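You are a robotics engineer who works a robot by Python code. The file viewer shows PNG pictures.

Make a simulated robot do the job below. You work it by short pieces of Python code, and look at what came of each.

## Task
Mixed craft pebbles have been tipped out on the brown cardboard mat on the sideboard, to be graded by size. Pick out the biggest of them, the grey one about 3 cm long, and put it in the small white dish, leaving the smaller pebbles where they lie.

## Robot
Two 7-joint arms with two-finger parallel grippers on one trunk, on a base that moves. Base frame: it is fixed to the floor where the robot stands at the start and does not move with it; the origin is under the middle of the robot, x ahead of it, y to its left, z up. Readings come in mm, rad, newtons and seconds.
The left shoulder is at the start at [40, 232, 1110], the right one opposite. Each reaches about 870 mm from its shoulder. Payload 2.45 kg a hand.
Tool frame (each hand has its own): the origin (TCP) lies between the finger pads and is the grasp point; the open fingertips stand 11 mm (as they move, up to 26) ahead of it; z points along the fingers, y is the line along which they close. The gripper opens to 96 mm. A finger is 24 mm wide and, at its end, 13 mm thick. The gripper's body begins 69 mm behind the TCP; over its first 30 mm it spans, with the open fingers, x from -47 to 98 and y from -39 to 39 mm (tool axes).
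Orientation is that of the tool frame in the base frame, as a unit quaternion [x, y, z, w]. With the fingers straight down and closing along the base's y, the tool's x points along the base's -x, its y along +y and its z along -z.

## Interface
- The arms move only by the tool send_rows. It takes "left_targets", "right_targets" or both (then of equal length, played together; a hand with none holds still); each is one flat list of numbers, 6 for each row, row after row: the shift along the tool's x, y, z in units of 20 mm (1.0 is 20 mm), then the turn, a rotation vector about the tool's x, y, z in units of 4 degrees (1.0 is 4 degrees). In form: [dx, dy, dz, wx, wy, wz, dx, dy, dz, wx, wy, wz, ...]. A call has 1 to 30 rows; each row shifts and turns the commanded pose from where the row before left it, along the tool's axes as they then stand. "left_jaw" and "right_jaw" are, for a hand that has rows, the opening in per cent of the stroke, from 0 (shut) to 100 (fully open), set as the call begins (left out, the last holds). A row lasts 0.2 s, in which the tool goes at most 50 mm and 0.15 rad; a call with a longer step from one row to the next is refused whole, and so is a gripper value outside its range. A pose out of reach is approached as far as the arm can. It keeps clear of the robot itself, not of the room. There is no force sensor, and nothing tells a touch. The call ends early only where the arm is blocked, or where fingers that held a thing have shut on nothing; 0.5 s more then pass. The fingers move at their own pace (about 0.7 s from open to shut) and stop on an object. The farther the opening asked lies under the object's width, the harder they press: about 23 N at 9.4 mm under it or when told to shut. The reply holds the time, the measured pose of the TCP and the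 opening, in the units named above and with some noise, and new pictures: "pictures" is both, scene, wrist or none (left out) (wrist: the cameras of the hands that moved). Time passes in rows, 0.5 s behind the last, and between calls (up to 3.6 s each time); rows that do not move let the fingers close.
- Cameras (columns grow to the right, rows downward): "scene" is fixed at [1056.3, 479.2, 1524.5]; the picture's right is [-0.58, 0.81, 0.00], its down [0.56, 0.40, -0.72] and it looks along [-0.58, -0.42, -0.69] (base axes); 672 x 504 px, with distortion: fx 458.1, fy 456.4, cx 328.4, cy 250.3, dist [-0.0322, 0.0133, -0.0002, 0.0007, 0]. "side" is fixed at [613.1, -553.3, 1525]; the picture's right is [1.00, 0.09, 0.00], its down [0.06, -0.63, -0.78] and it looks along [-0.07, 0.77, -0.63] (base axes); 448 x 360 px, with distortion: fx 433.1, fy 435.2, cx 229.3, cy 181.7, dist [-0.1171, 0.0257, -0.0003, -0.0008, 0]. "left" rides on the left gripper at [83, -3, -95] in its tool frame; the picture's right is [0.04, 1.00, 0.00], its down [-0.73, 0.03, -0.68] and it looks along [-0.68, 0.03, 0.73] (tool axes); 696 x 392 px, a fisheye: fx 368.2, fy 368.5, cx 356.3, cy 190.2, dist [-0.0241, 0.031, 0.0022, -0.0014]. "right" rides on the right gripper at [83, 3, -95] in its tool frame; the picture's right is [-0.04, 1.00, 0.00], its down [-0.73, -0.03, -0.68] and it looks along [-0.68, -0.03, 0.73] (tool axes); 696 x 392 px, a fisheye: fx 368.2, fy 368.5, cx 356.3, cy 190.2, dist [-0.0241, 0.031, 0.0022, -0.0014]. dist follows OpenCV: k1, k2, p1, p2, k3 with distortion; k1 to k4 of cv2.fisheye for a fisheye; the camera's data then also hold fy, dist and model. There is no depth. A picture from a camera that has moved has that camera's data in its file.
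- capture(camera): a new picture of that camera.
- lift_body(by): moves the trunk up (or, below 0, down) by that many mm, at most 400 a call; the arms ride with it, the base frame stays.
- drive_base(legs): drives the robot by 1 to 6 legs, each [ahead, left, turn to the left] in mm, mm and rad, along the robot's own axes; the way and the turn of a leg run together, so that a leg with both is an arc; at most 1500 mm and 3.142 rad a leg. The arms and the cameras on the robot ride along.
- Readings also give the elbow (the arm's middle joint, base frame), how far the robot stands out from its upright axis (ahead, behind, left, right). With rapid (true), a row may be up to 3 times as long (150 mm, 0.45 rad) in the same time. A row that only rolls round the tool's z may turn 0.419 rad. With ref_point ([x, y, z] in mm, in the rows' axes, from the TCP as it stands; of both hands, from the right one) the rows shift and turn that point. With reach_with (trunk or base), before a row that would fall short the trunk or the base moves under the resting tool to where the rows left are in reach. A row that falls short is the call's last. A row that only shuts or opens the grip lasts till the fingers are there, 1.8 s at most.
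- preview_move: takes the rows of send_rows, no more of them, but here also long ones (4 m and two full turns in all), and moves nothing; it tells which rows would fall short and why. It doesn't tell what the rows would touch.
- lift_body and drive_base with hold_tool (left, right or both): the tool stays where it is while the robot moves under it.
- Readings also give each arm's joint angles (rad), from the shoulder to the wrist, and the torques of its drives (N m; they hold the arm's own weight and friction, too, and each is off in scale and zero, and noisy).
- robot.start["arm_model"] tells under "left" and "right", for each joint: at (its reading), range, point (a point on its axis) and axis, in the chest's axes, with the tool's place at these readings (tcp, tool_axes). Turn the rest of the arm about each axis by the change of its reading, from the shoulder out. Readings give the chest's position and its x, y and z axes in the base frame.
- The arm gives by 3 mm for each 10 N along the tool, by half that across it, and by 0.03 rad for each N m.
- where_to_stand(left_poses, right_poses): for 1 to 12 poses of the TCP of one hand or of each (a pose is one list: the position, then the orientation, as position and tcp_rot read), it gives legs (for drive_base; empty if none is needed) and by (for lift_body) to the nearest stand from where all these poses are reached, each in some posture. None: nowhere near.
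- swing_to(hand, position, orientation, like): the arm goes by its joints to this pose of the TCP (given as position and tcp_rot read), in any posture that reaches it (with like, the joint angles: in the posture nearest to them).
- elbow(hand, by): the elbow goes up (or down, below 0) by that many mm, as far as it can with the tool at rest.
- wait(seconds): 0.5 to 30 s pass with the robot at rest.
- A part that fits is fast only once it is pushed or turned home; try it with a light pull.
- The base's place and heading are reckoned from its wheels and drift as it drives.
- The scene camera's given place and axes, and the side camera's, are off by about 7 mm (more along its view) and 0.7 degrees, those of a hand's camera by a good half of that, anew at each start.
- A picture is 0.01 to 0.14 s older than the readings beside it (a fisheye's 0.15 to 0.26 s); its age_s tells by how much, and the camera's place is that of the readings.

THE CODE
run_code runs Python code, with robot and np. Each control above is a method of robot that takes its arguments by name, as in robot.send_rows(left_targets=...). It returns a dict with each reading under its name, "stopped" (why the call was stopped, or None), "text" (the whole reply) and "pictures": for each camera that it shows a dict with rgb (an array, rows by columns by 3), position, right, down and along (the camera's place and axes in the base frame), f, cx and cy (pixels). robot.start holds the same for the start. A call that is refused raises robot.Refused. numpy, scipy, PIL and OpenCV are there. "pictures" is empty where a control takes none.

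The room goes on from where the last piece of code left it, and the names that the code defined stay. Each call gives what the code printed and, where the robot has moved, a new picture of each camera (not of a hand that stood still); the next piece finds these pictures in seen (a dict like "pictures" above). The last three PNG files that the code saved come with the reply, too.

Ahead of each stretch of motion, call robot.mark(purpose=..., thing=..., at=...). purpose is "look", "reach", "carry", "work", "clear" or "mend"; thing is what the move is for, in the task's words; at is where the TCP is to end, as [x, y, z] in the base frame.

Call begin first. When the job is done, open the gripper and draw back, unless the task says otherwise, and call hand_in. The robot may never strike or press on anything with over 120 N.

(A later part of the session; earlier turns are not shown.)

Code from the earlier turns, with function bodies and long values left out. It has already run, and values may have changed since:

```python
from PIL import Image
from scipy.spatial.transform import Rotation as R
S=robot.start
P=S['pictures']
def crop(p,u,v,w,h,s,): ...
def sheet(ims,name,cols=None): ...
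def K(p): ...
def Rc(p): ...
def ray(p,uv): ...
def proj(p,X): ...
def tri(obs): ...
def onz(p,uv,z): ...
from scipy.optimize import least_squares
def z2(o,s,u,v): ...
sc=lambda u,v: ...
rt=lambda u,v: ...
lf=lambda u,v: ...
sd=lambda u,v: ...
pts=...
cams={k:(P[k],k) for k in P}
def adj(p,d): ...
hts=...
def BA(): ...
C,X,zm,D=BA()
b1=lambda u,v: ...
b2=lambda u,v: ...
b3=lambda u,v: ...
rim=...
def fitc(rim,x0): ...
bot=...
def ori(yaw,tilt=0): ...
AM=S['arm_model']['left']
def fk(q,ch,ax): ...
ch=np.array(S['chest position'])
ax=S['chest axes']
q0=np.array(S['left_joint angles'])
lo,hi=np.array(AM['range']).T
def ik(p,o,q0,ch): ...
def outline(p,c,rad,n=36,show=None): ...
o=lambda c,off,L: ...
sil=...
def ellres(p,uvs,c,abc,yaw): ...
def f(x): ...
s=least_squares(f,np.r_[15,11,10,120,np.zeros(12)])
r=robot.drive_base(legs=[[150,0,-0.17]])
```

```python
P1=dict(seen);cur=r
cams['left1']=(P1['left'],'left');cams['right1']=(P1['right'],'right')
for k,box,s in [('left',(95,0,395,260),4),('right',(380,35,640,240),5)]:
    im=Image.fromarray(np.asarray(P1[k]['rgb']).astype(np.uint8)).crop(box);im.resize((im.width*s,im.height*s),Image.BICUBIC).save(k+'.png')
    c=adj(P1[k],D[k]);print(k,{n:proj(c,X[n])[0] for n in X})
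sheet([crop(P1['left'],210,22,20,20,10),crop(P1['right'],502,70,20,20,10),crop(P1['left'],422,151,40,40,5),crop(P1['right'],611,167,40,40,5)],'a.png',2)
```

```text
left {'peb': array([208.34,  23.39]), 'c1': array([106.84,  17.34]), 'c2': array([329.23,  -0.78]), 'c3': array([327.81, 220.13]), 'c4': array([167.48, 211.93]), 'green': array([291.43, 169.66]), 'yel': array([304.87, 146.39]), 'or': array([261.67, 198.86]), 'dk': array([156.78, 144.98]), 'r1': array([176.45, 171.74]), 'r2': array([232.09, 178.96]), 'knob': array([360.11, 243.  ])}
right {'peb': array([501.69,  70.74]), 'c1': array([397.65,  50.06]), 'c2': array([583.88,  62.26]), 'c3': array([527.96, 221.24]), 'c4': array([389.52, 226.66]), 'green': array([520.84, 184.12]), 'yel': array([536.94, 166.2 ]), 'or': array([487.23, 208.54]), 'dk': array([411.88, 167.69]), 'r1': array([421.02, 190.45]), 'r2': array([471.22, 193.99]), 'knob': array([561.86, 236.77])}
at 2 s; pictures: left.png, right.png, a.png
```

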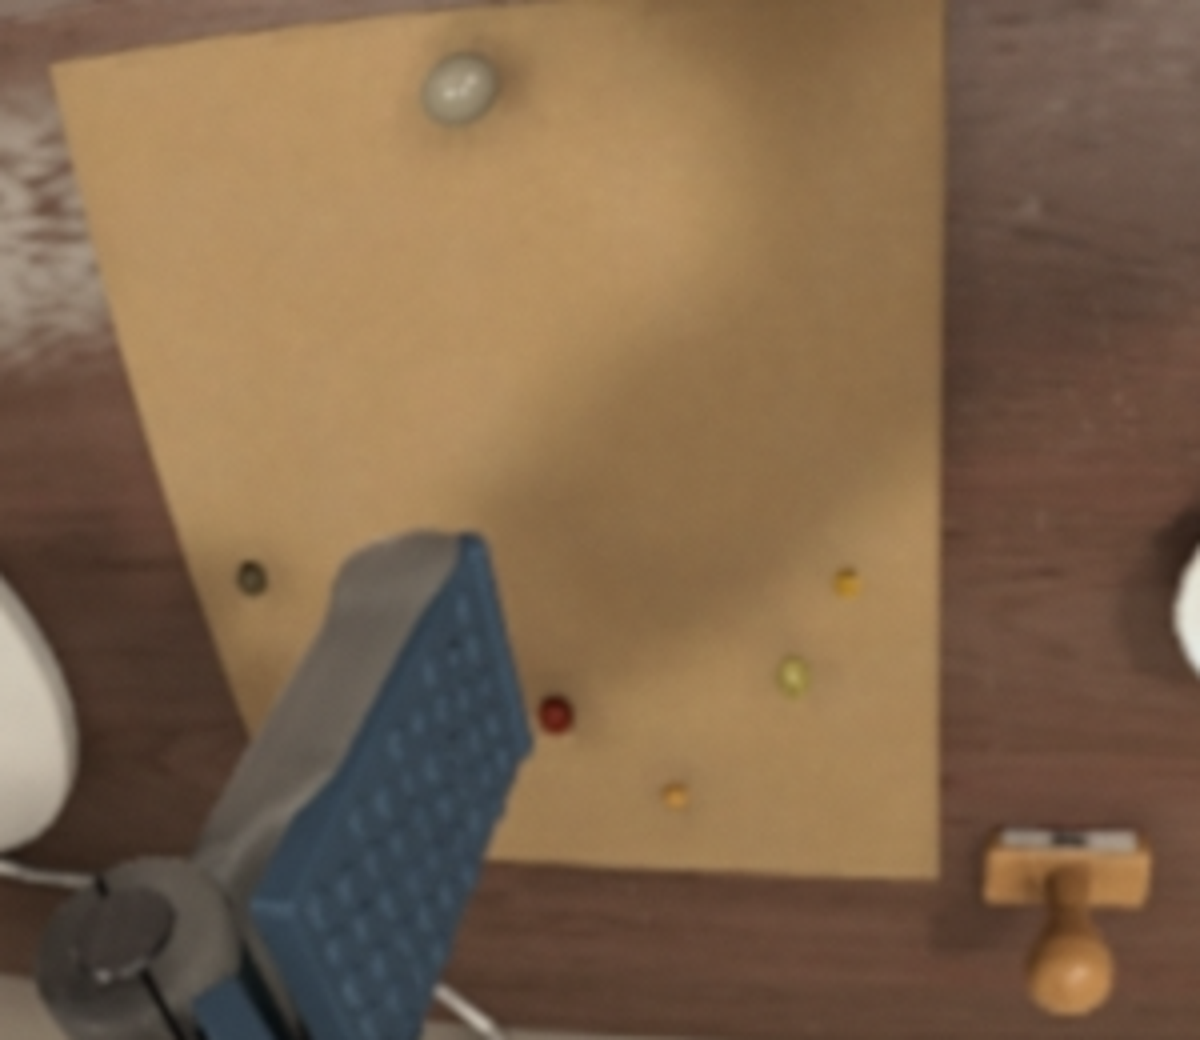

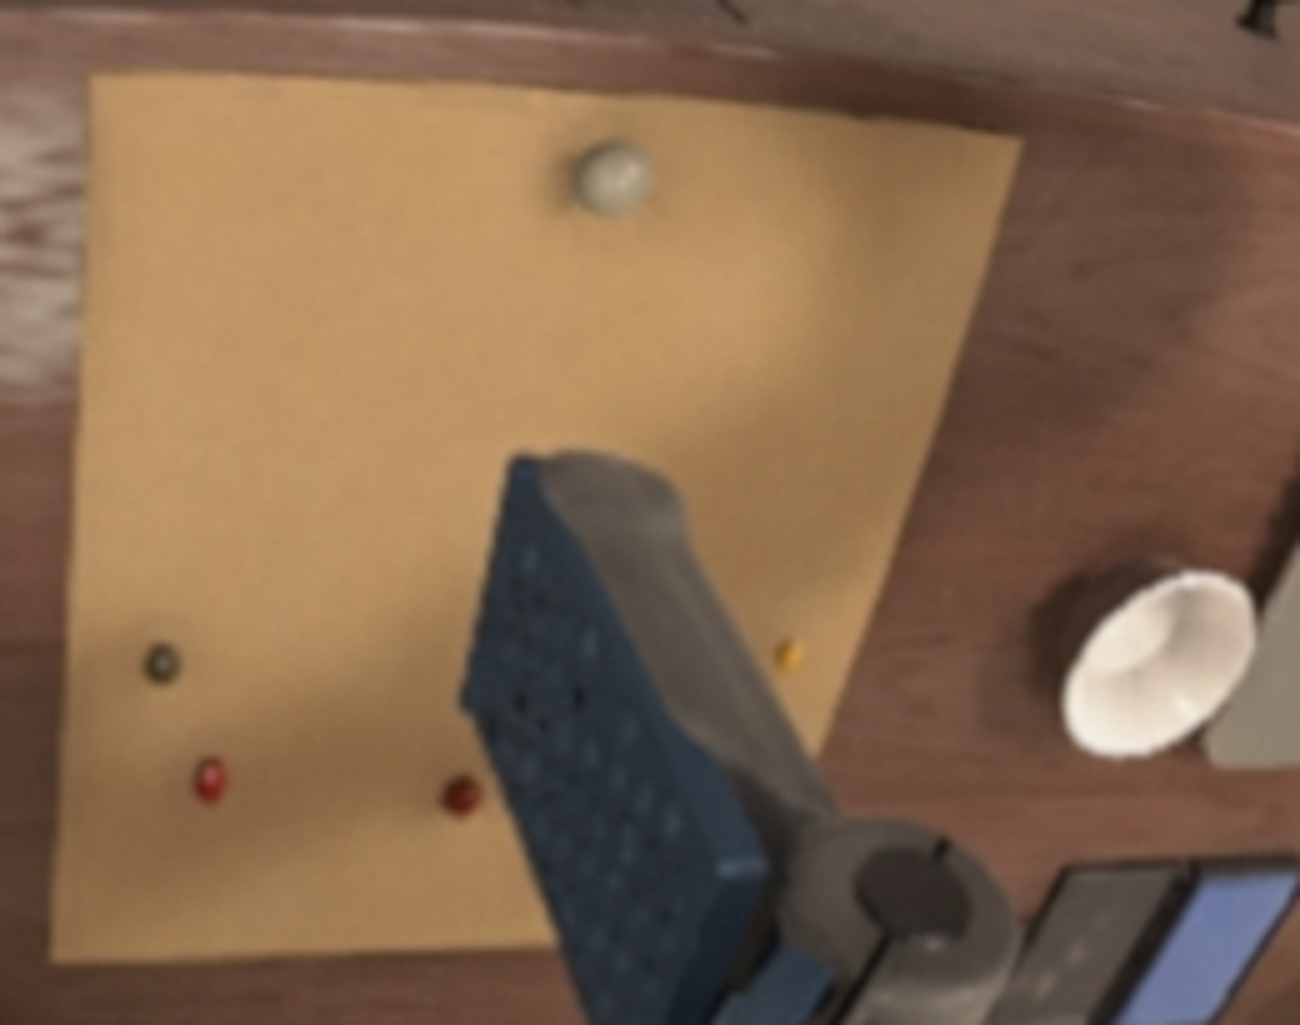

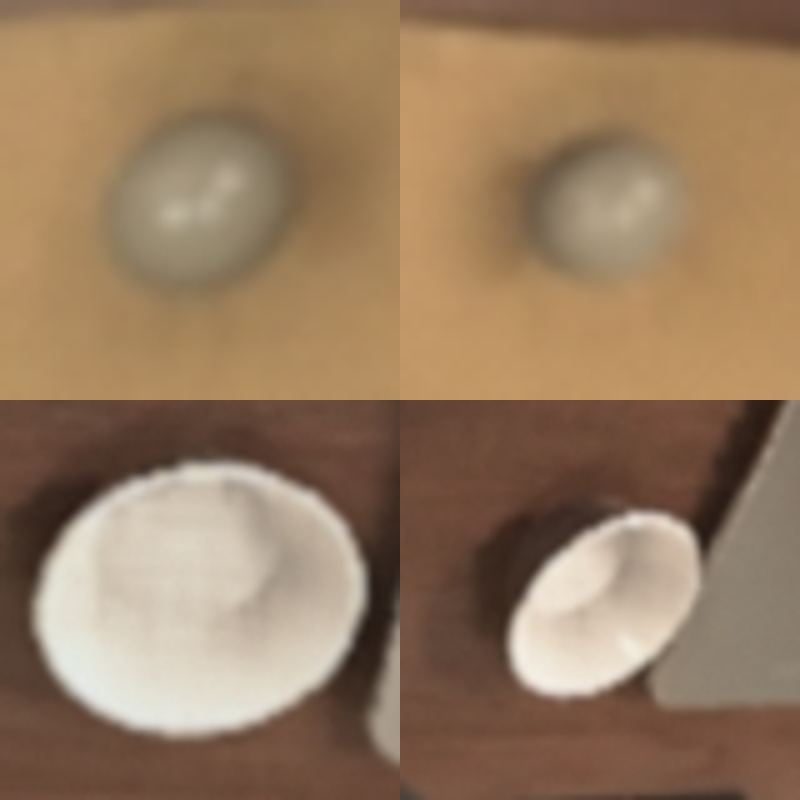

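```python
l1=lambda u,v:z2((95,0),4,u,v); r1=lambda u,v:z2((380,35),5,u,v)
for n,uv in {'peb':(460,89),'c1':(51,66),'c3':(939,880),'green':(793,676),'yel':(847,582),'or':(675,796),'dk':(252,578),'r2':(556,714),'knob':(1070,971)}.items(): pts[n]['left1']=l1(*uv)
for n,uv in {'peb':(614,178),'c1':(91,74),'c2':(1024,137),'c4':(51,963),'yel':(789,655),'dk':(161,664),'r1':(211,780),'r2':(462,795)}.items(): pts[n]['right1']=r1(*uv)
hts['peb']=(10,1.2)
def BA():
    mounts=['scene','side','left','right'];names=list(pts);hc=[k for k in cams if k not in('scene','side')]
    x0=np.concatenate([np.zeros(24),[822]]+[tri([(cams[k][0],v) for k,v in pts[n].items()])[0] for n in names]+[np.zeros(6*len(hc)+3)])
    o=25+3*len(names)
    def un(x):
        C={}
        for k,(p,m) in cams.items():
            d=x[6*mounts.index(m):6*mounts.index(m)+6].copy()
            if k in hc: d=d+x[o+6*hc.index(k):o+6*hc.index(k)+6]
            q=adj(p,d)
            if k in mounts:
                M=R.from_rotvec([0,0,x[-1]]).as_matrix()
                for a in('position','right','down','along'): q[a]=M@q[a]
                q['position']=q['position']+[x[-3],x[-2],0]
            C[k]=q
        return C
    def f(x):
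        C=un(x);r=[]
        for i,m in enumerate(mounts):
            s=1 if i<2 else .55
            r+=list(x[6*i:6*i+3]/(np.array([4,4,7])*s))+list(x[6*i+3:6*i+6]/(np.radians(.45)*s))
        r+=list((x[o:-3].reshape(-1,6)/[.3,.3,.3,.0015,.0015,.0015]).ravel())+list(x[-3:]/[3,3,.005])
        for j,n in enumerate(names):
            X=x[25+3*j:28+3*j]
            for k,uv in pts[n].items(): r+=list((proj(C[k],X)[0]-uv)/.35)
            if n in hts: r.append((X[2]-x[24]-hts[n][0])/hts[n][1])
        return np.array(r)
    s=least_squares(f,x0,x_scale='jac');cov=np.linalg.inv(s.jac.T@s.jac);sg=np.sqrt(np.diag(cov))
    print('cost',s.cost,len(s.fun)-len(x0),'mat z',s.x[24],sg[24],'drift',s.x[-3:]*[1,1,1000])
    for i,m in enumerate(mounts): print(m,s.x[6*i:6*i+3],np.degrees(s.x[6*i+3:6*i+6]))
    X={n:s.x[25+3*j:28+3*j] for j,n in enumerate(names)}
    for j,n in enumerate(names): print(n,X[n],sg[25+3*j:28+3*j])
    return un(s.x),X,s.x[24],{m:s.x[6*i:6*i+6] for i,m in enumerate(mounts)}
C,X,zm,D=BA()
oo=lambda c,off,L:[(c[0]-20+(u-off[0])/10-.5,c[1]-20+(v-off[1])/10-.5) for u,v in L]
sil['left1']=oo((210,22),(0,0),[(104,215),(215,108),(297,190),(185,298),(135,143),(274,130),(265,265),(126,275)])
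sil['right1']=oo((502,70),(400,0),[(528,208),(615,131),(689,205),(605,284),(555,152),(668,152),(665,260),(548,262)])
def fitpeb():
    def f(x):
        r=[]
        for i,k in enumerate(sil): r+=list(np.array(ellres(C[k],sil[k],X['peb']+x[4+3*i:7+3*i],x[:3],x[3]))*500/np.linalg.norm(C[k]['position']-X['peb']))
        return np.r_[r,x[4:]*.3]
    s=least_squares(f,np.r_[15,11,10,120,np.zeros(3*len(sil))]);print(s.x[:4],s.cost)
fitpeb()
rim['left1']=[z2((382,111),5,u,v-400) for u,v in [(32,612),(215,461),(367,590),(185,738)]]
rim['right1']=[z2((571,127),5,u-400,v-400) for u,v in [(507,645),(645,511),(700,570),(562,697)]]
print(fitc(rim,[829,201,857,40]))
def pose(r): return np.array(r['left_position'],float),R.from_quat(r['left_tcp_rot'])
def rows_of(p0,o0,path):
    out=[]
    for p,o in path:
        out+=list(o0.inv().apply(p-p0)/20)+list(np.degrees((o0.inv()*o).as_rotvec())/4);p0,o0=p,o
    return [float(a) for a in out]
def bez(ctrl,o0,o1,n,ease=True):
    from math import comb
    ctrl=np.array(ctrl,float);m=len(ctrl)-1;t=np.linspace(0,1,400)
    B=sum(comb(m,i)*((1-t)**(m-i)*t**i)[:,None]*ctrl[i] for i in range(m+1))
    L=np.r_[0,np.cumsum(np.linalg.norm(np.diff(B,axis=0),axis=1))];w=(o0.inv()*o1).as_rotvec();out=[]
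    for k in range(1,n+1):
        s=k/n; s=.3*s+.7*(3*s*s-2*s**3) if ease else s
        out.append((np.array([np.interp(s*L[-1],L,B[:,j]) for j in range(3)]),o0*R.from_rotvec(w*s)))
    return out
p0,o0=pose(cur);hov=np.r_[X['peb'][:2],zm+75]
rows=rows_of(p0,o0,bez([p0,hov+[0,15,70],hov],o0,ori(-62),12))
print(robot.preview_move(left_targets=rows)['text'])
```

```text
cost 18.556879204735292 86 mat z 822.4525086137039 2.938227597976757 drift [-1.69  0.23  1.61]
scene [-0.59  0.09  1.62] [-0.58 -0.13  0.15]
side [ 1.49  1.45 -2.12] [-0.28 -0.1  -0.04]
left [-0.88 -1.24  4.44] [ 0.31 -0.02  0.12]
right [ 1.6   1.03 -6.47] [-0.45  0.29  0.12]
peb [629.54 -20.98 831.21] [2.07 1.75 2.9 ]
c1 [ 583.79 -158.75  822.51] [2.06 1.89 2.94]
c2 [631.63 116.4  822.45] [2.14 1.93 2.94]
c3 [966.9   57.77 822.46] [3.07 2.13 2.94]
c4 [ 918.52 -218.26  822.48] [3.02 2.38 2.95]
green [854.33  26.36 827.21] [2.62 1.95 2.94]
yel [818.45  53.37 826.23] [2.51 1.93 2.94]
or [905.27 -33.76 826.09] [2.84 2.03 2.99]
dk [ 780.1  -163.73  827.53] [2.42 2.01 2.95]
r1 [ 833.   -152.88  827.56] [2.66 2.09 2.99]
r2 [858.42 -65.94 828.15] [2.67 1.98 2.97]
knob [959.28 110.06 880.88] [2.97 2.14 2.72]
[ 11.73  10.45   9.38 113.02] 0.8820969081499614
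(array([830.39, 201.91, 849.69,  43.05]), array([-0.43,  0.12,  0.19, -1.15, -1.94,  0.61, -0.39, -0.26,  0.16,
        1.6 , -0.39, -0.25,  0.28,  0.72, -0.79,  1.3 ,  0.14, -0.16,
       -0.04,  1.22,  1.23,  0.78, -2.35, -0.22]))
every row is in reach
at 2 s; pictures: scene, side
```

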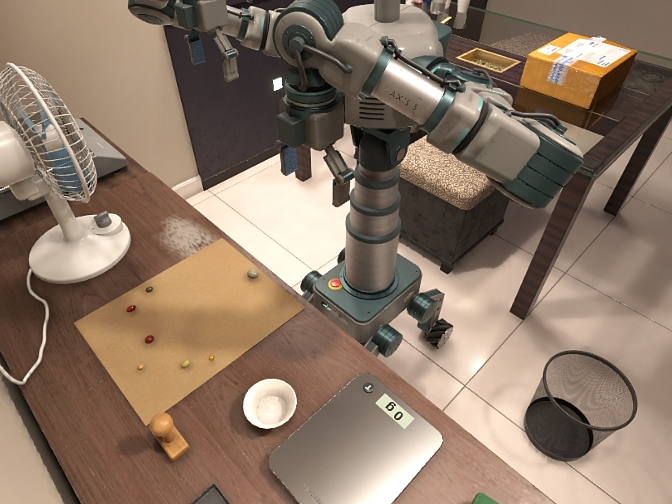

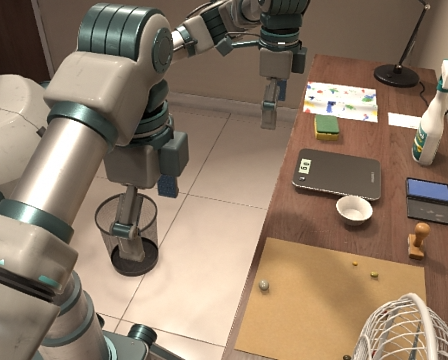

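```python
robot.mark(purpose="reach",thing="biggest grey pebble",at=[629.5,-21,850])
rows=rows_of(p0,o0,bez([p0,hov+[0,15,70],hov],o0,ori(-64),12))
cur=robot.send_rows(left_targets=rows,left_jaw=46)
print(cur['text'])
```

```text
clock: 5.3
left_position: [631.5, -22.0, 898.6]
left_tcp_rot: [0.531, 0.848, 0.0, -0.002]
left_finger_gap: 43.8
left_joint angles: [1.7, 0.49, -1.616, 1.796, 1.593, -1.536, 0.351]
left_joint torques: [17.19, 0.01, 7.27, -0.18, 0.16, -0.17, 0.09]
left_elbow: [561.9, 289.0, 1121.1]
right_position: [487.5, -197.8, 1171.6]
right_tcp_rot: [0.083, 0.997, 0.0, -0.001]
right_finger_gap: 96.2
right_joint angles: [2.044, 0.607, -1.162, 1.92, -1.019, 2.009, -1.635]
right_joint torques: [16.09, -0.15, 5.6, -1.89, 0.0, 0.04, -0.04]
right_elbow: [393.6, -465.8, 1230.1]
left joints allow a turn about the tool's z of: [3.316, -2.618]
trunk travel left (down, up): [-279.0, 288.0]
robot x, y, heading: [152.1, -13.5, -0.169]
stands out: [521.0, 310.0, 428.0, 479.0]
chest position: [176.5, -15.2, 1110.6]
chest axes: [[0.9815, -0.1638, -0.0993], [0.1647, 0.9863, 0.0003], [0.0979, -0.0167, 0.9951]]
at 5 s; pictures: scene, left, side
```

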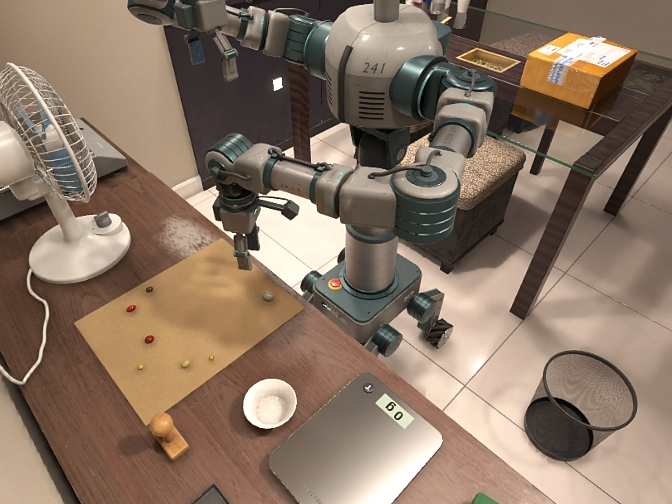

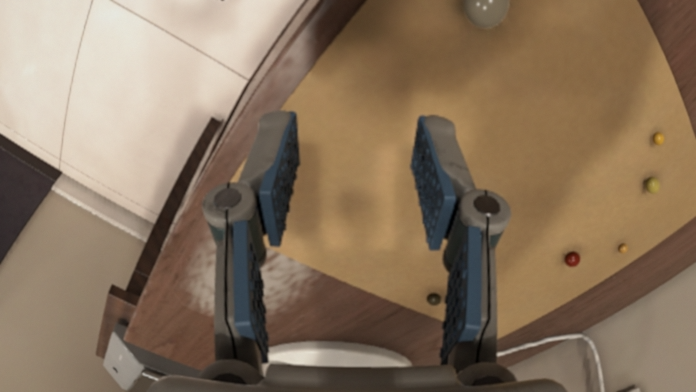

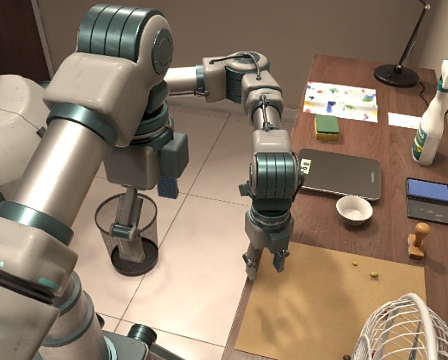

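```python
P2=dict(seen)
P3={}
for k in ['scene','left','right','side']:
    c=robot.capture(camera=k);P3[k]=c['pictures'][k]
print(c['text'])
print(onz(C['scene'],(268,297),832))
sheet([crop(P2['scene'],268,297,20,20,10),crop(P3['scene'],268,297,20,20,10),crop(P2['left'],486,20,40,40,5),crop(P3['left'],486,20,40,40,5)],'a.png',2)
for k,box,s in [('left',(400,0,696,350),4),('right',(380,35,640,240),5)]:
    im=Image.fromarray(np.asarray(P3[k]['rgb']).astype(np.uint8)).crop(box);im.resize((im.width*s,im.height*s),Image.BICUBIC).save(k+'.png')
    c=adj(P3[k],D[k]);print(k,P3[k]['position'],{n:proj(c,X[n])[0] for n in X})
print(P2['left']['position'])
```

```text
taken
[659.04  47.81 832.  ]
left [592.8  51.5 994.7] {'peb': array([354.91,  88.83]), 'c1': array([206.72, 217.97]), 'c2': array([ 514.8 , -154.25]), 'c3': array([708.42, 203.32]), 'c4': array([493.42, 339.82]), 'green': array([647.05, 185.85]), 'yel': array([653.15, 139.73]), 'or': array([618.31, 249.02]), 'dk': array([430.66, 299.33]), 'r1': array([481.66, 304.81]), 'r2': array([567.88, 259.65]), 'knob': array([785.8 , 208.36])}
right [ 408.8 -182.4 1265.3] {'peb': array([503.21,  68.52]), 'c1': array([398.68,  47.91]), 'c2': array([585.12,  59.99]), 'c3': array([529.44, 219.92]), 'c4': array([390.71, 226.07]), 'green': array([522.3 , 182.47]), 'yel': array([538.39, 164.34]), 'or': array([488.8 , 207.35]), 'dk': array([413.02, 166.3 ]), 'r1': array([422.55, 189.4 ]), 'r2': array([472.83, 192.56]), 'knob': array([563.56, 235.22])}
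[592.8  51.5 994.7]
at 5 s; pictures: a.png, left.png, right.png
```

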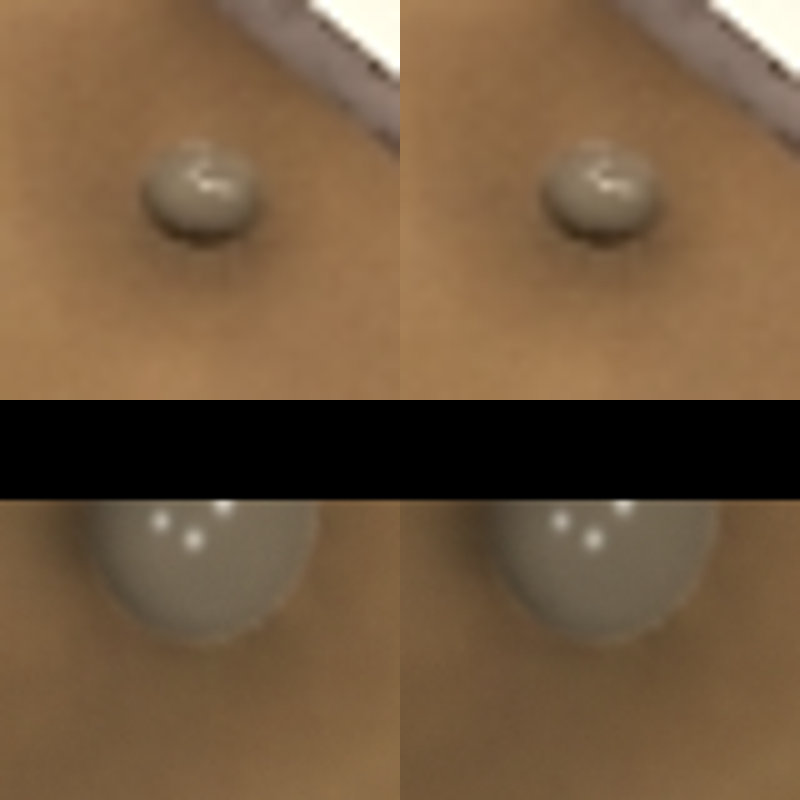

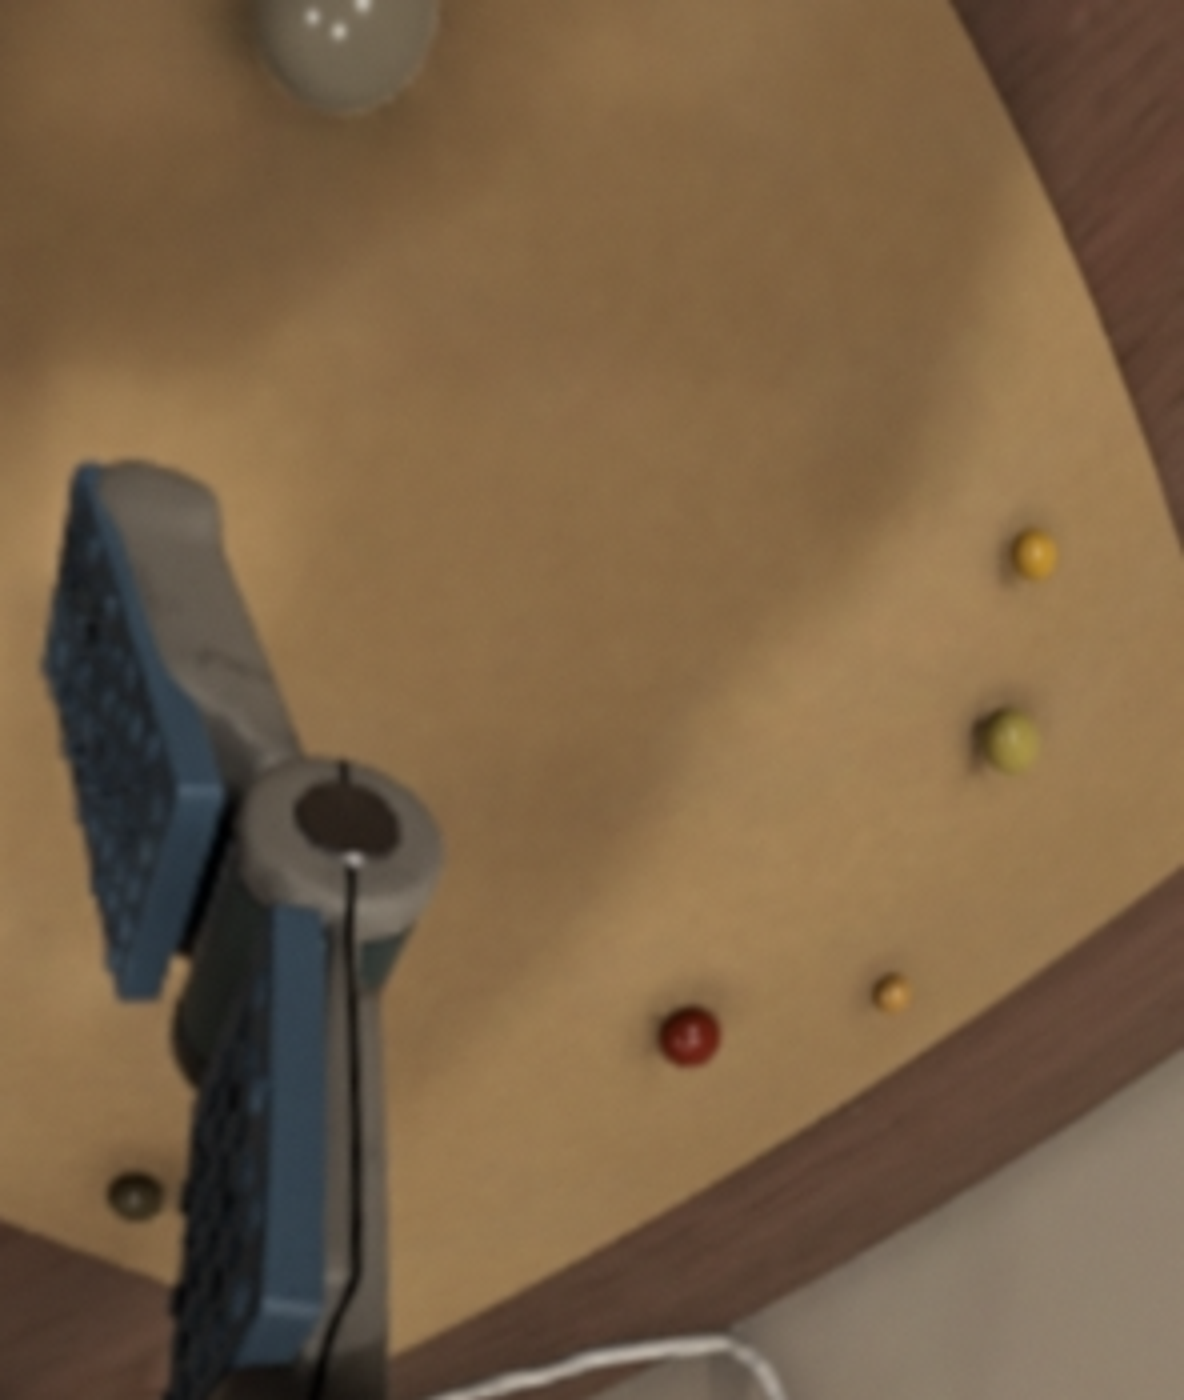

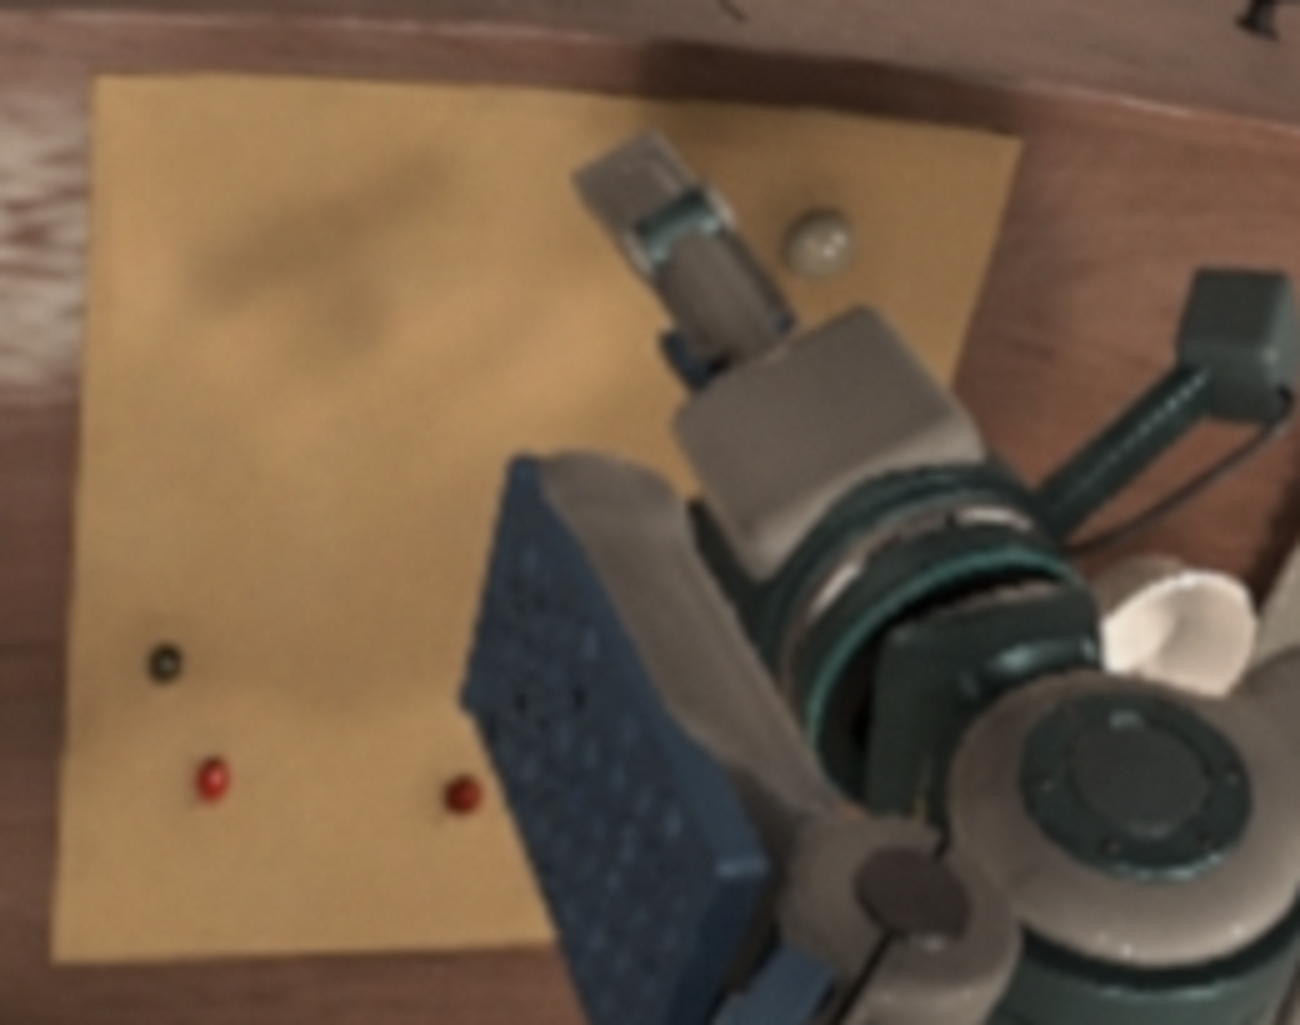

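```python
cams['left2']=(P3['left'],'left')
l2=lambda u,v:z2((400,0),4,u,v)
for n,uv in {'green':(1011,741),'yel':(1035,554),'or':(891,993),'dk':(136,1195),'r2':(690,1037)}.items(): pts[n]['left2']=l2(*uv)
pts['peb2']={'scene':(267.6,295.9),'right1':r1(819,244),'left2':l2(346,12)};hts['peb2']=(10,1.2)
import inspect
def BA():
    mounts=['scene','side','left','right'];names=list(pts);hc=[k for k in cams if k not in('scene','side')]
    x0=np.concatenate([np.zeros(24),[822]]+[tri([(cams[k][0],v) for k,v in pts[n].items()])[0] for n in names]+[np.zeros(6*len(hc)+3)])
    o=25+3*len(names)
    def un(x):
        C={}
        for k,(p,m) in cams.items():
            d=x[6*mounts.index(m):6*mounts.index(m)+6].copy()
            if k in hc: d=d+x[o+6*hc.index(k):o+6*hc.index(k)+6]
            q=adj(p,d)
            if k in mounts:
                M=R.from_rotvec([0,0,x[-1]]).as_matrix()
                for a in('position','right','down','along'): q[a]=M@q[a]
                q['position']=q['position']+[x[-3],x[-2],0]
            C[k]=q
        return C
    def f(x):
        C=un(x);r=[]
        for i,m in enumerate(mounts):
            s=1 if i<2 else .55
            r+=list(x[6*i:6*i+3]/(np.array([4,4,7])*s))+list(x[6*i+3:6*i+6]/(np.radians(.45)*s))
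        r+=list((x[o:-3].reshape(-1,6)/[.7,.7,.7,.0025,.0025,.0025]).ravel())+list(x[-3:]/[3,3,.005])
        for j,n in enumerate(names):
            X=x[25+3*j:28+3*j]
            for k,uv in pts[n].items(): r+=list((proj(C[k],X)[0]-uv)/(1.2 if (n,k)==('peb2','left2') else .35))
            if n in hts: r.append((X[2]-x[24]-hts[n][0])/hts[n][1])
        return np.array(r)
    s=least_squares(f,x0,x_scale='jac');cov=np.linalg.inv(s.jac.T@s.jac);sg=np.sqrt(np.diag(cov))
    print('cost',s.cost,len(s.fun)-len(x0),'mat z',s.x[24],sg[24],'drift',s.x[-3:]*[1,1,1000])
    for i,m in enumerate(mounts): print(m,s.x[6*i:6*i+3],np.degrees(s.x[6*i+3:6*i+6]))
    X={n:s.x[25+3*j:28+3*j] for j,n in enumerate(names)}
    for j,n in enumerate(names): 
        if 'peb' in n: print(n,X[n],sg[25+3*j:28+3*j])
    return un(s.x),X,s.x[24],{m:s.x[6*i:6*i+6] for i,m in enumerate(mounts)}
C,X,zm,D=BA()
```

```text
cost 22.143142500802128 100 mat z 823.820269390157 2.5528536970199323 drift [-1.01  0.17  1.47]
scene [-1.34  0.53  3.59] [-0.57 -0.11  0.13]
side [2.11 1.42 1.29] [-0.22 -0.06 -0.06]
left [-0.41 -0.18  6.18] [ 0.22 -0.08  0.11]
right [ 2.6   1.96 -4.43] [-0.42  0.34  0.16]
peb [631.21 -19.9  832.5 ] [1.47 1.35 2.55]
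peb2 [658.64  44.9  832.86] [1.52 1.39 2.57]
at 5 s; pictures: none, as the robot has not moved
```

```python
robot.mark(purpose="reach",thing="biggest grey pebble",at=[658.6,45,851])
p0,o0=pose(cur);hov=np.r_[X['peb2'][:2],zm+57]
rows=rows_of(p0,o0,bez([p0,np.r_[hov[:2],p0[2]],hov],o0,ori(-64),5))
cur=robot.send_rows(left_targets=rows)
print(cur['text'])
```

```text
clock: 6.9
left_position: [657.4, 46.8, 879.9]
left_tcp_rot: [0.531, 0.848, -0.001, -0.002]
left_finger_gap: 43.8
left_joint angles: [1.662, 0.66, -1.621, 1.819, 1.555, -1.52, 0.208]
left_joint torques: [17.02, -0.44, 6.91, 0.46, 0.07, -0.26, 0.11]
left_elbow: [547.2, 346.2, 1110.0]
right_position: [487.6, -197.3, 1171.7]
right_tcp_rot: [0.083, 0.997, 0.0, -0.001]
right_finger_gap: 96.2
right_joint angles: [2.044, 0.607, -1.162, 1.92, -1.019, 2.009, -1.635]
right_joint torques: [16.4, -0.86, 5.71, -1.53, -0.04, 0.01, -0.04]
right_elbow: [393.6, -465.8, 1230.1]
left joints allow a turn about the tool's z of: [3.142, -2.793]
trunk travel left (down, up): [-279.0, 288.0]
robot x, y, heading: [152.1, -13.5, -0.169]
stands out: [538.0, 310.0, 485.0, 479.0]
chest position: [176.4, -14.8, 1110.6]
chest axes: [[0.9815, -0.1638, -0.0992], [0.1646, 0.9864, -0.0001], [0.0979, -0.0162, 0.9951]]
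at 7 s; pictures: scene, left, side
```

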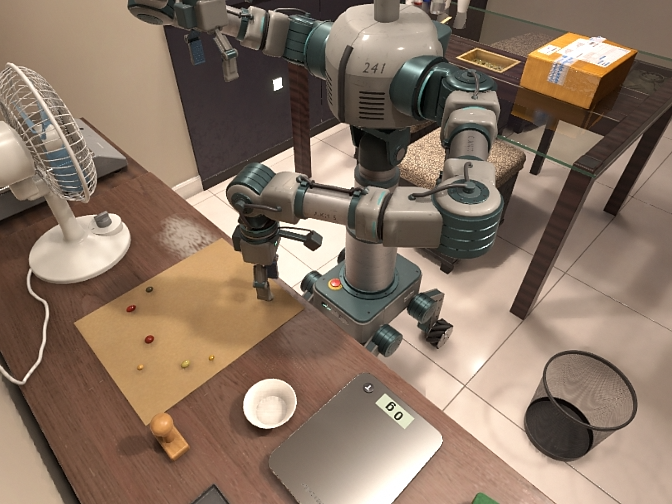

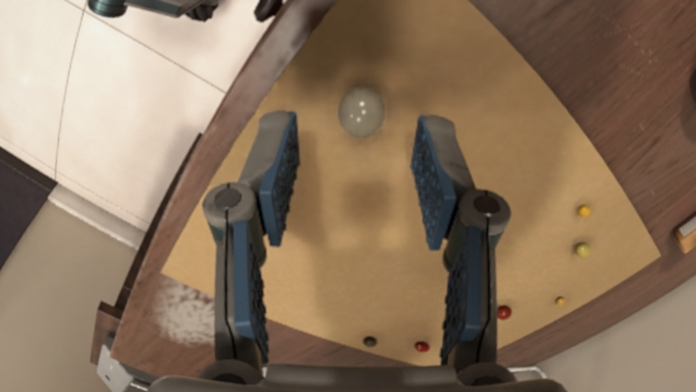

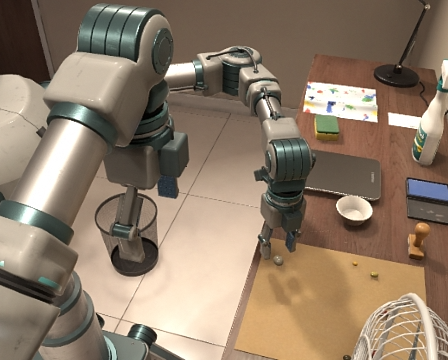

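```python
P4=dict(seen)
im=Image.fromarray(np.asarray(P4['left']['rgb']).astype(np.uint8))
a=im.crop((140,60,696,380));a.resize((a.width*3,a.height*3),Image.BICUBIC).save('left.png')
a=im.crop((250,70,470,260));a.resize((a.width*6,a.height*6),Image.BICUBIC).save('a.png')
sheet([crop(P4['side'],278,248,30,30,10),crop(P4['scene'],265,285,30,30,10)],'b.png')
c=adj(P4['left'],D['left']);print({n:proj(c,X[n])[0] for n in X},P4['left']['position'])
p0,o0=pose(cur);print(o0.inv().apply(P4['left']['position']-p0))
```

```text
{'peb': array([254.55, 189.95]), 'c1': array([159.86, 274.29]), 'c2': array([392.29, -65.68]), 'c3': array([662.11, 256.62]), 'c4': array([445.24, 373.29]), 'green': array([583.25, 251.78]), 'yel': array([584.92, 212.42]), 'or': array([560.17, 302.67]), 'dk': array([369.42, 343.77]), 'r1': array([421.92, 348.58]), 'r2': array([503.51, 314.39]), 'knob': array([738.4, 271.6]), 'peb2': array([360.18, 114.76])} [618.  119.7 975.2]
[ 83.01  -3.97 -95.09]
at 7 s; pictures: left.png, a.png, b.png
```

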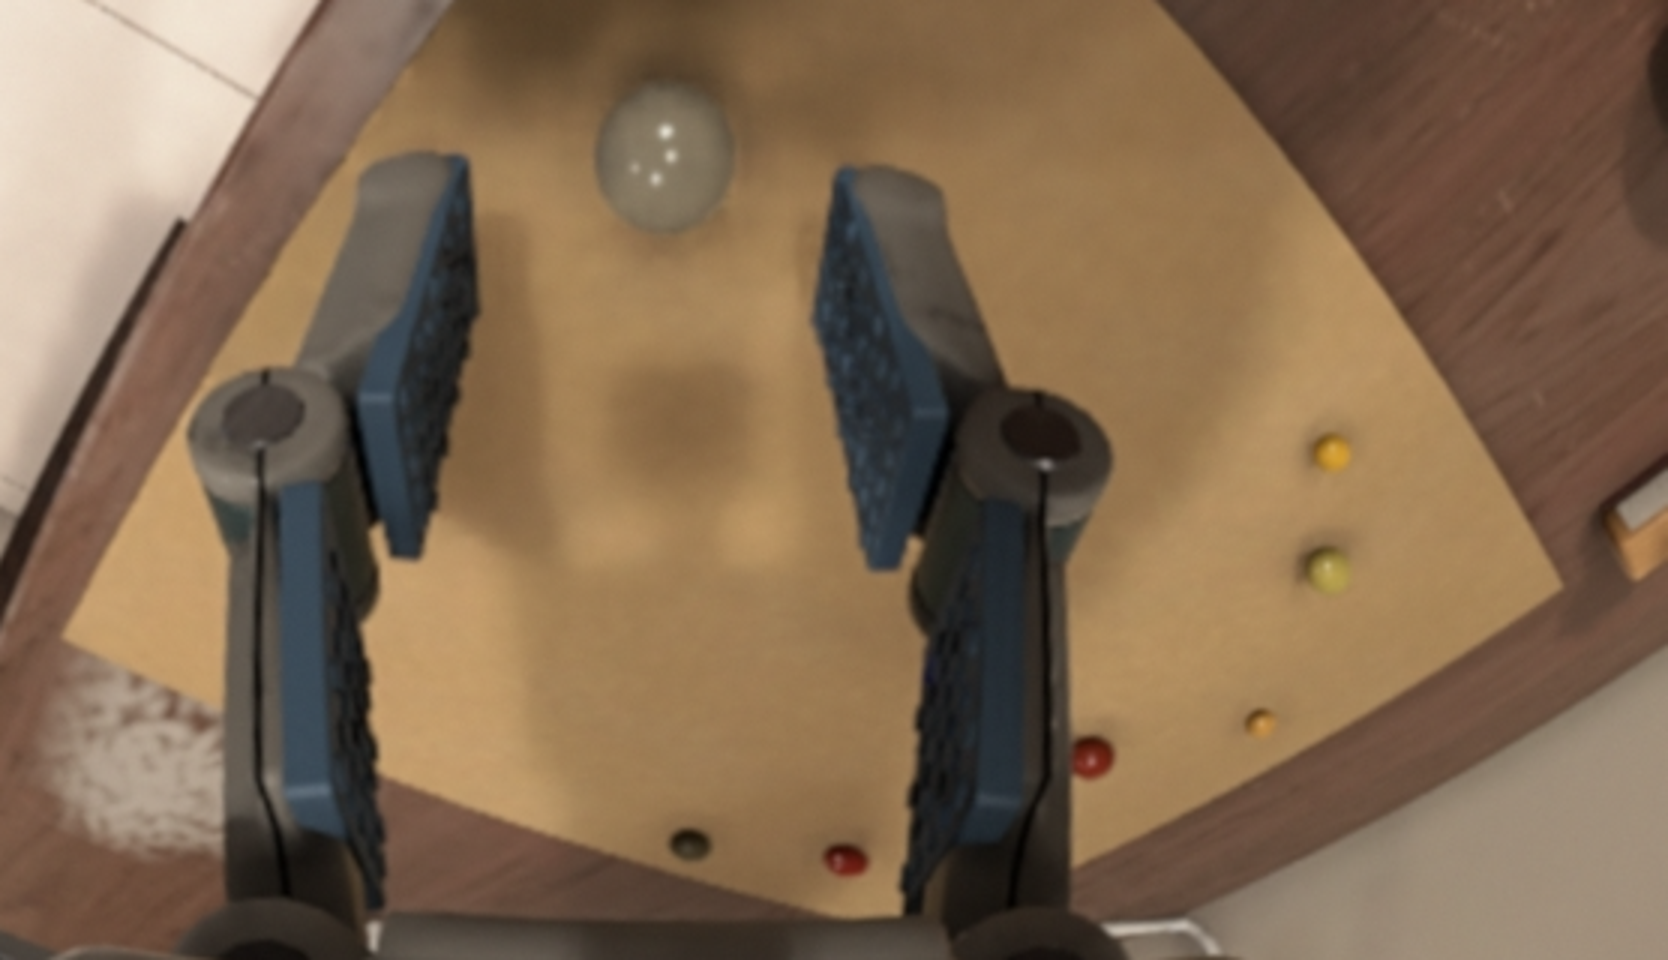

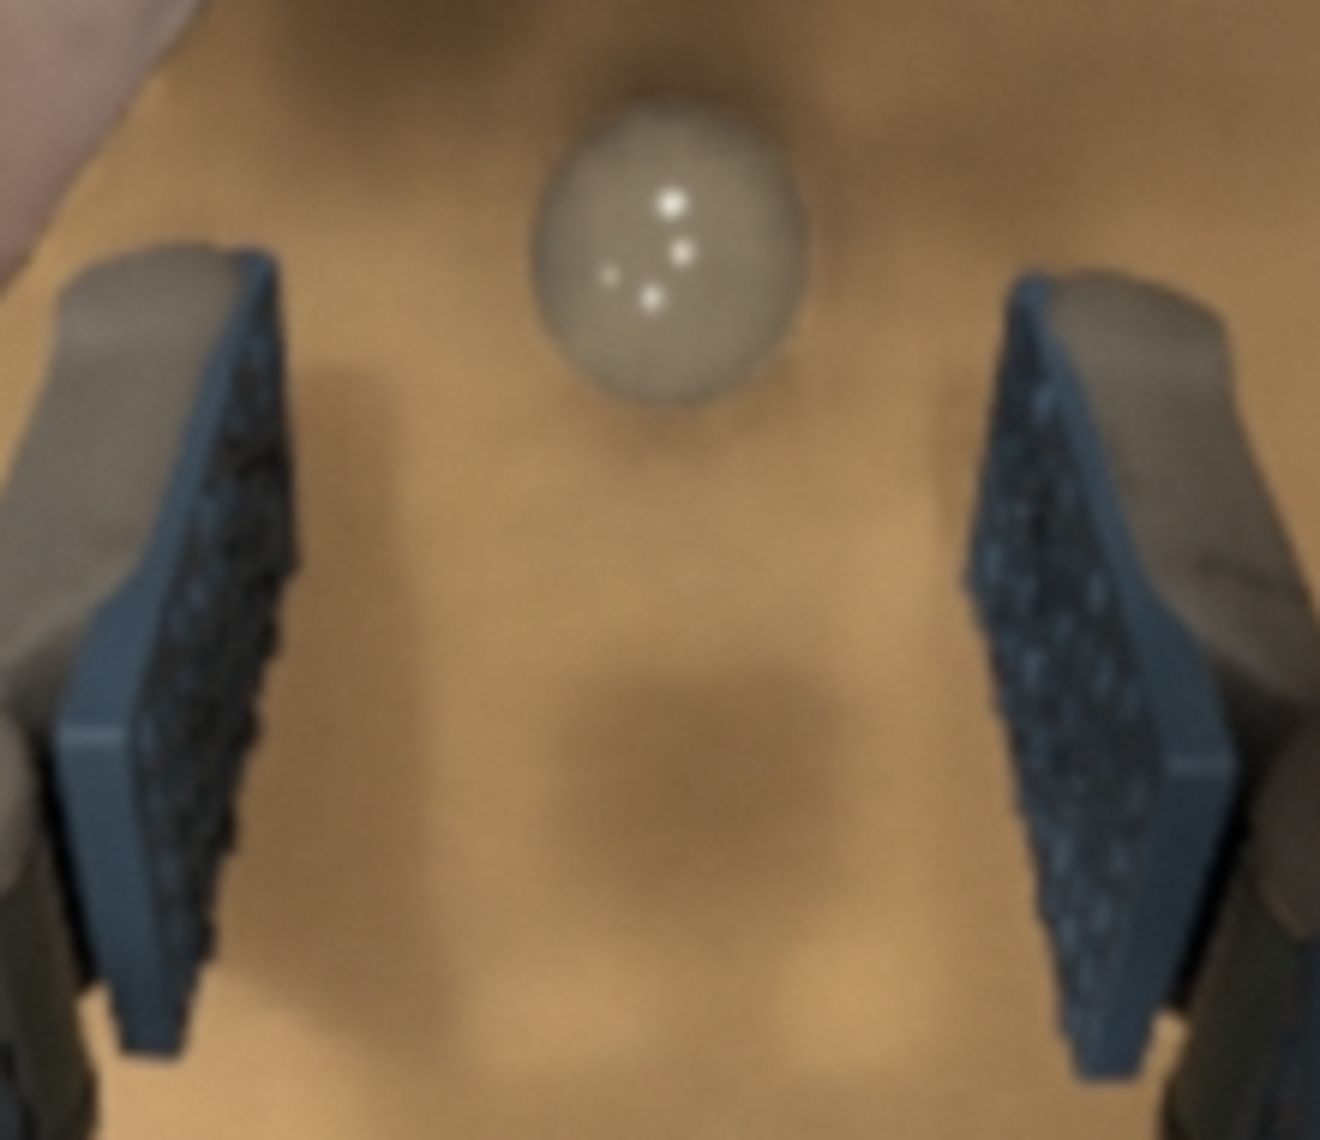

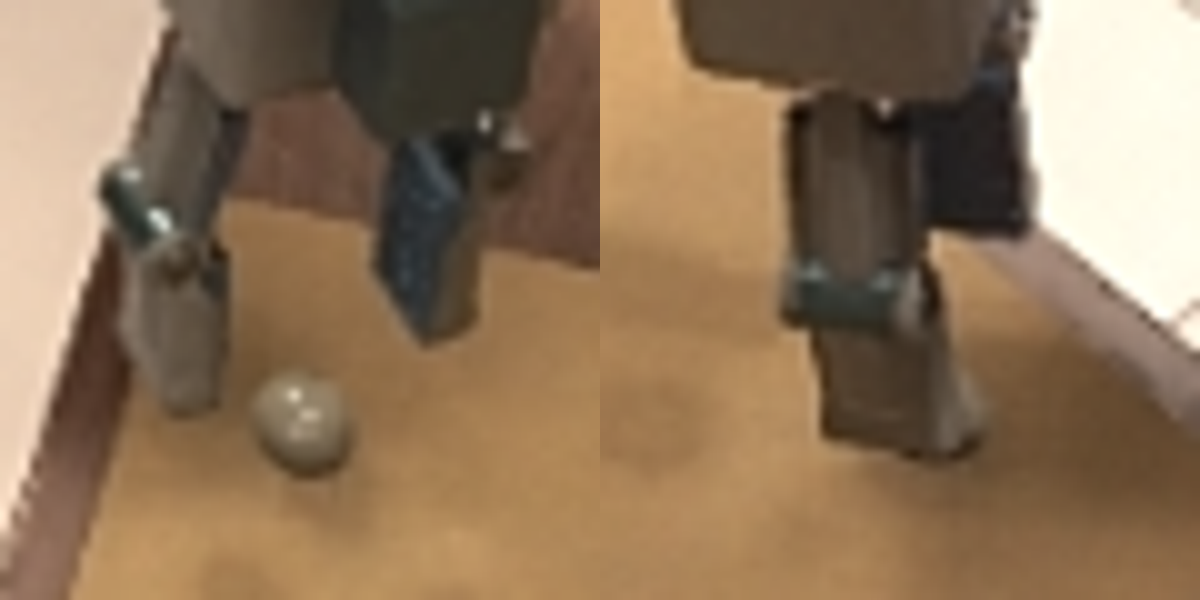

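```python
cams['left3']=(P4['left'],'left')
l3=lambda u,v:z2((140,60),3,u,v);l6=lambda u,v:z2((250,70),6,u,v)
for n,uv in {'green':(1328,571),'yel':(1332,452),'or':(1261,723),'dk':(690,845),'r1':(846,860),'r2':(1092,757),'c1':(61,637),'c3':(1564,588)}.items(): pts[n]['left3']=l3(*uv)
pts['peb2']['left3']=l6(670,253);pts['peb2']['side']=z2((248,218),10,303,423)
C,X,zm,D=BA()
sil2={'left3':[l6(*a) for a in [(531,258),(672,98),(809,250),(665,408),(570,145),(770,143),(770,362),(565,360)]],
'left2':[l2(*a) for a in [(254,15),(440,15),(345,117),(282,85),(410,85)]],
'side':[z2((248,218),10,*a) for a in [(252,415),(296,369),(354,428),(308,477)]]}
def f(x):
    r=[]
    for i,k in enumerate(sil2): r+=list(np.array(ellres(C[k],sil2[k],x[4:7],x[:3],x[3]))*200/np.linalg.norm(C[k]['position']-X['peb2']))
    r.append((x[2]-9.7)*.2)
    return r
s=least_squares(f,np.r_[13,11,10,115,X['peb2']]);print(s.x,s.cost)
for c in (P4['left'],C['left3']):
    cp=o0.inv().apply(c['position']-p0)
    for uv,y in [((275,258),-21.9),((299,570),-21.9),((1010,283),21.9),((966,585),21.9),((130,735),-21.9),((180,1058),-21.9),((1168,763),21.9),((1080,1080),21.9)]:
        d=o0.inv().apply(ray(c,l6(*uv)));print(cp+d*(y-cp[1])/d[1], cp+d*(24.5-cp[2])/d[2])
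    print()
tips=np.array([[12,21.9,24.5],[-12,21.9,24.5],[12,-21.9,24.5],[-12,-21.9,24.5]])
print((proj(C['side'],p0+o0.apply(tips))+.5-[248,218])*10)
print(o0.inv().apply(X['peb2']-p0))
print(fitc(rim,[829,201,857,40])[0],fitc(bot,[829,201,830,25])[0])
```

```text
cost 28.209104569669275 120 mat z 822.7402315505512 2.3237427356582803 drift [-1.24  0.54  1.05]
scene [-1.69  0.99  1.07] [-0.61 -0.08  0.12]
side [ 2.22  1.28 -0.07] [-0.26 -0.03 -0.05]
left [-0.08 -0.28  6.16] [ 0.17 -0.04  0.1 ]
right [ 2.57  1.71 -4.59] [-0.44  0.32  0.17]
peb [631.67 -19.75 831.4 ] [1.27 1.21 2.33]
peb2 [659.28  45.4  831.65] [1.28 1.25 2.3 ]
[ 12.2   10.22   9.21 116.38 659.49  45.1  831.53] 0.2439236680995334
[ 20.25 -21.9   10.58] [ 11.99 -24.26  24.5 ]
[ -2.86 -21.9   11.58] [-13.26 -24.07  24.5 ]
[12.91 21.9  23.02] [12.03 22.23 24.5 ]
[-10.18  21.9   21.34] [-12.72  22.6   24.5 ]
[ 23.8  -21.9  -32.19] [-29.56 -38.06  24.5 ]
[  4.42 -21.9  -32.99] [-68.31 -38.49  24.5 ]
[ 18.01  21.9  -25.85] [-29.26  40.72  24.5 ]
[ -3.91  21.9  -26.31] [-68.12  41.01  24.5 ]

[ 16.61 -21.9   14.51] [ 10.7  -23.59  24.5 ]
[ -6.4  -21.9   15.45] [-13.67 -23.42  24.5 ]
[ 9.09 21.9  27.2 ] [10.69 21.31 24.5 ]
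[-14.08  21.9   25.62] [-13.19  21.65  24.5 ]
[ 20.18 -21.9  -28.28] [-29.37 -36.92  24.5 ]
[  0.92 -21.9  -29.1 ] [-66.72 -37.36  24.5 ]
[ 14.07  21.9  -21.65] [-29.17  39.13  24.5 ]
[ -7.94  21.9  -22.04] [-66.64  39.37  24.5 ]

[[374.74 272.76]
 [426.05 354.8 ]
 [182.54 328.37]
 [230.98 412.69]]
[-2.2   1.27 48.24]
[832.44 202.67 850.07  43.  ] [832.83 202.65 825.14  24.25]
at 7 s; pictures: none, as the robot has not moved
```

```python
G=np.array([659.6,45.3,850.7])
robot.mark(purpose="reach",thing="biggest grey pebble",at=G.tolist())
p0,o0=pose(cur)
cur=robot.send_rows(left_targets=rows_of(p0,o0,bez([p0,G+[0,0,12],G],o0,o0,4)))
print(cur['text'])
```

```text
clock: 8.0
left_position: [658.1, 43.8, 850.1]
left_tcp_rot: [0.531, 0.848, -0.001, -0.002]
left_finger_gap: 43.8
left_joint angles: [1.632, 0.648, -1.667, 1.803, 1.517, -1.464, 0.206]
left_joint torques: [16.45, 0.02, 7.15, 0.49, -0.02, -0.08, 0.02]
left_elbow: [550.0, 343.0, 1096.2]
right_position: [487.6, -197.3, 1171.8]
right_tcp_rot: [0.083, 0.997, 0.0, -0.001]
right_finger_gap: 96.2
right_joint angles: [2.047, 0.606, -1.162, 1.918, -1.018, 2.011, -1.635]
right_joint torques: [15.97, -0.88, 5.72, -1.68, -0.01, -0.05, -0.01]
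right_elbow: [393.6, -465.8, 1230.1]
left joints allow a turn about the tool's z of: [3.142, -2.793]
trunk travel left (down, up): [-279.0, 288.0]
robot x, y, heading: [152.1, -13.5, -0.169]
stands out: [540.0, 310.0, 483.0, 479.0]
chest position: [177.4, -15.1, 1109.7]
chest axes: [[0.9814, -0.1638, -0.1003], [0.1646, 0.9864, -0.0001], [0.099, -0.0164, 0.995]]
at 8 s; pictures: scene, left, side
```

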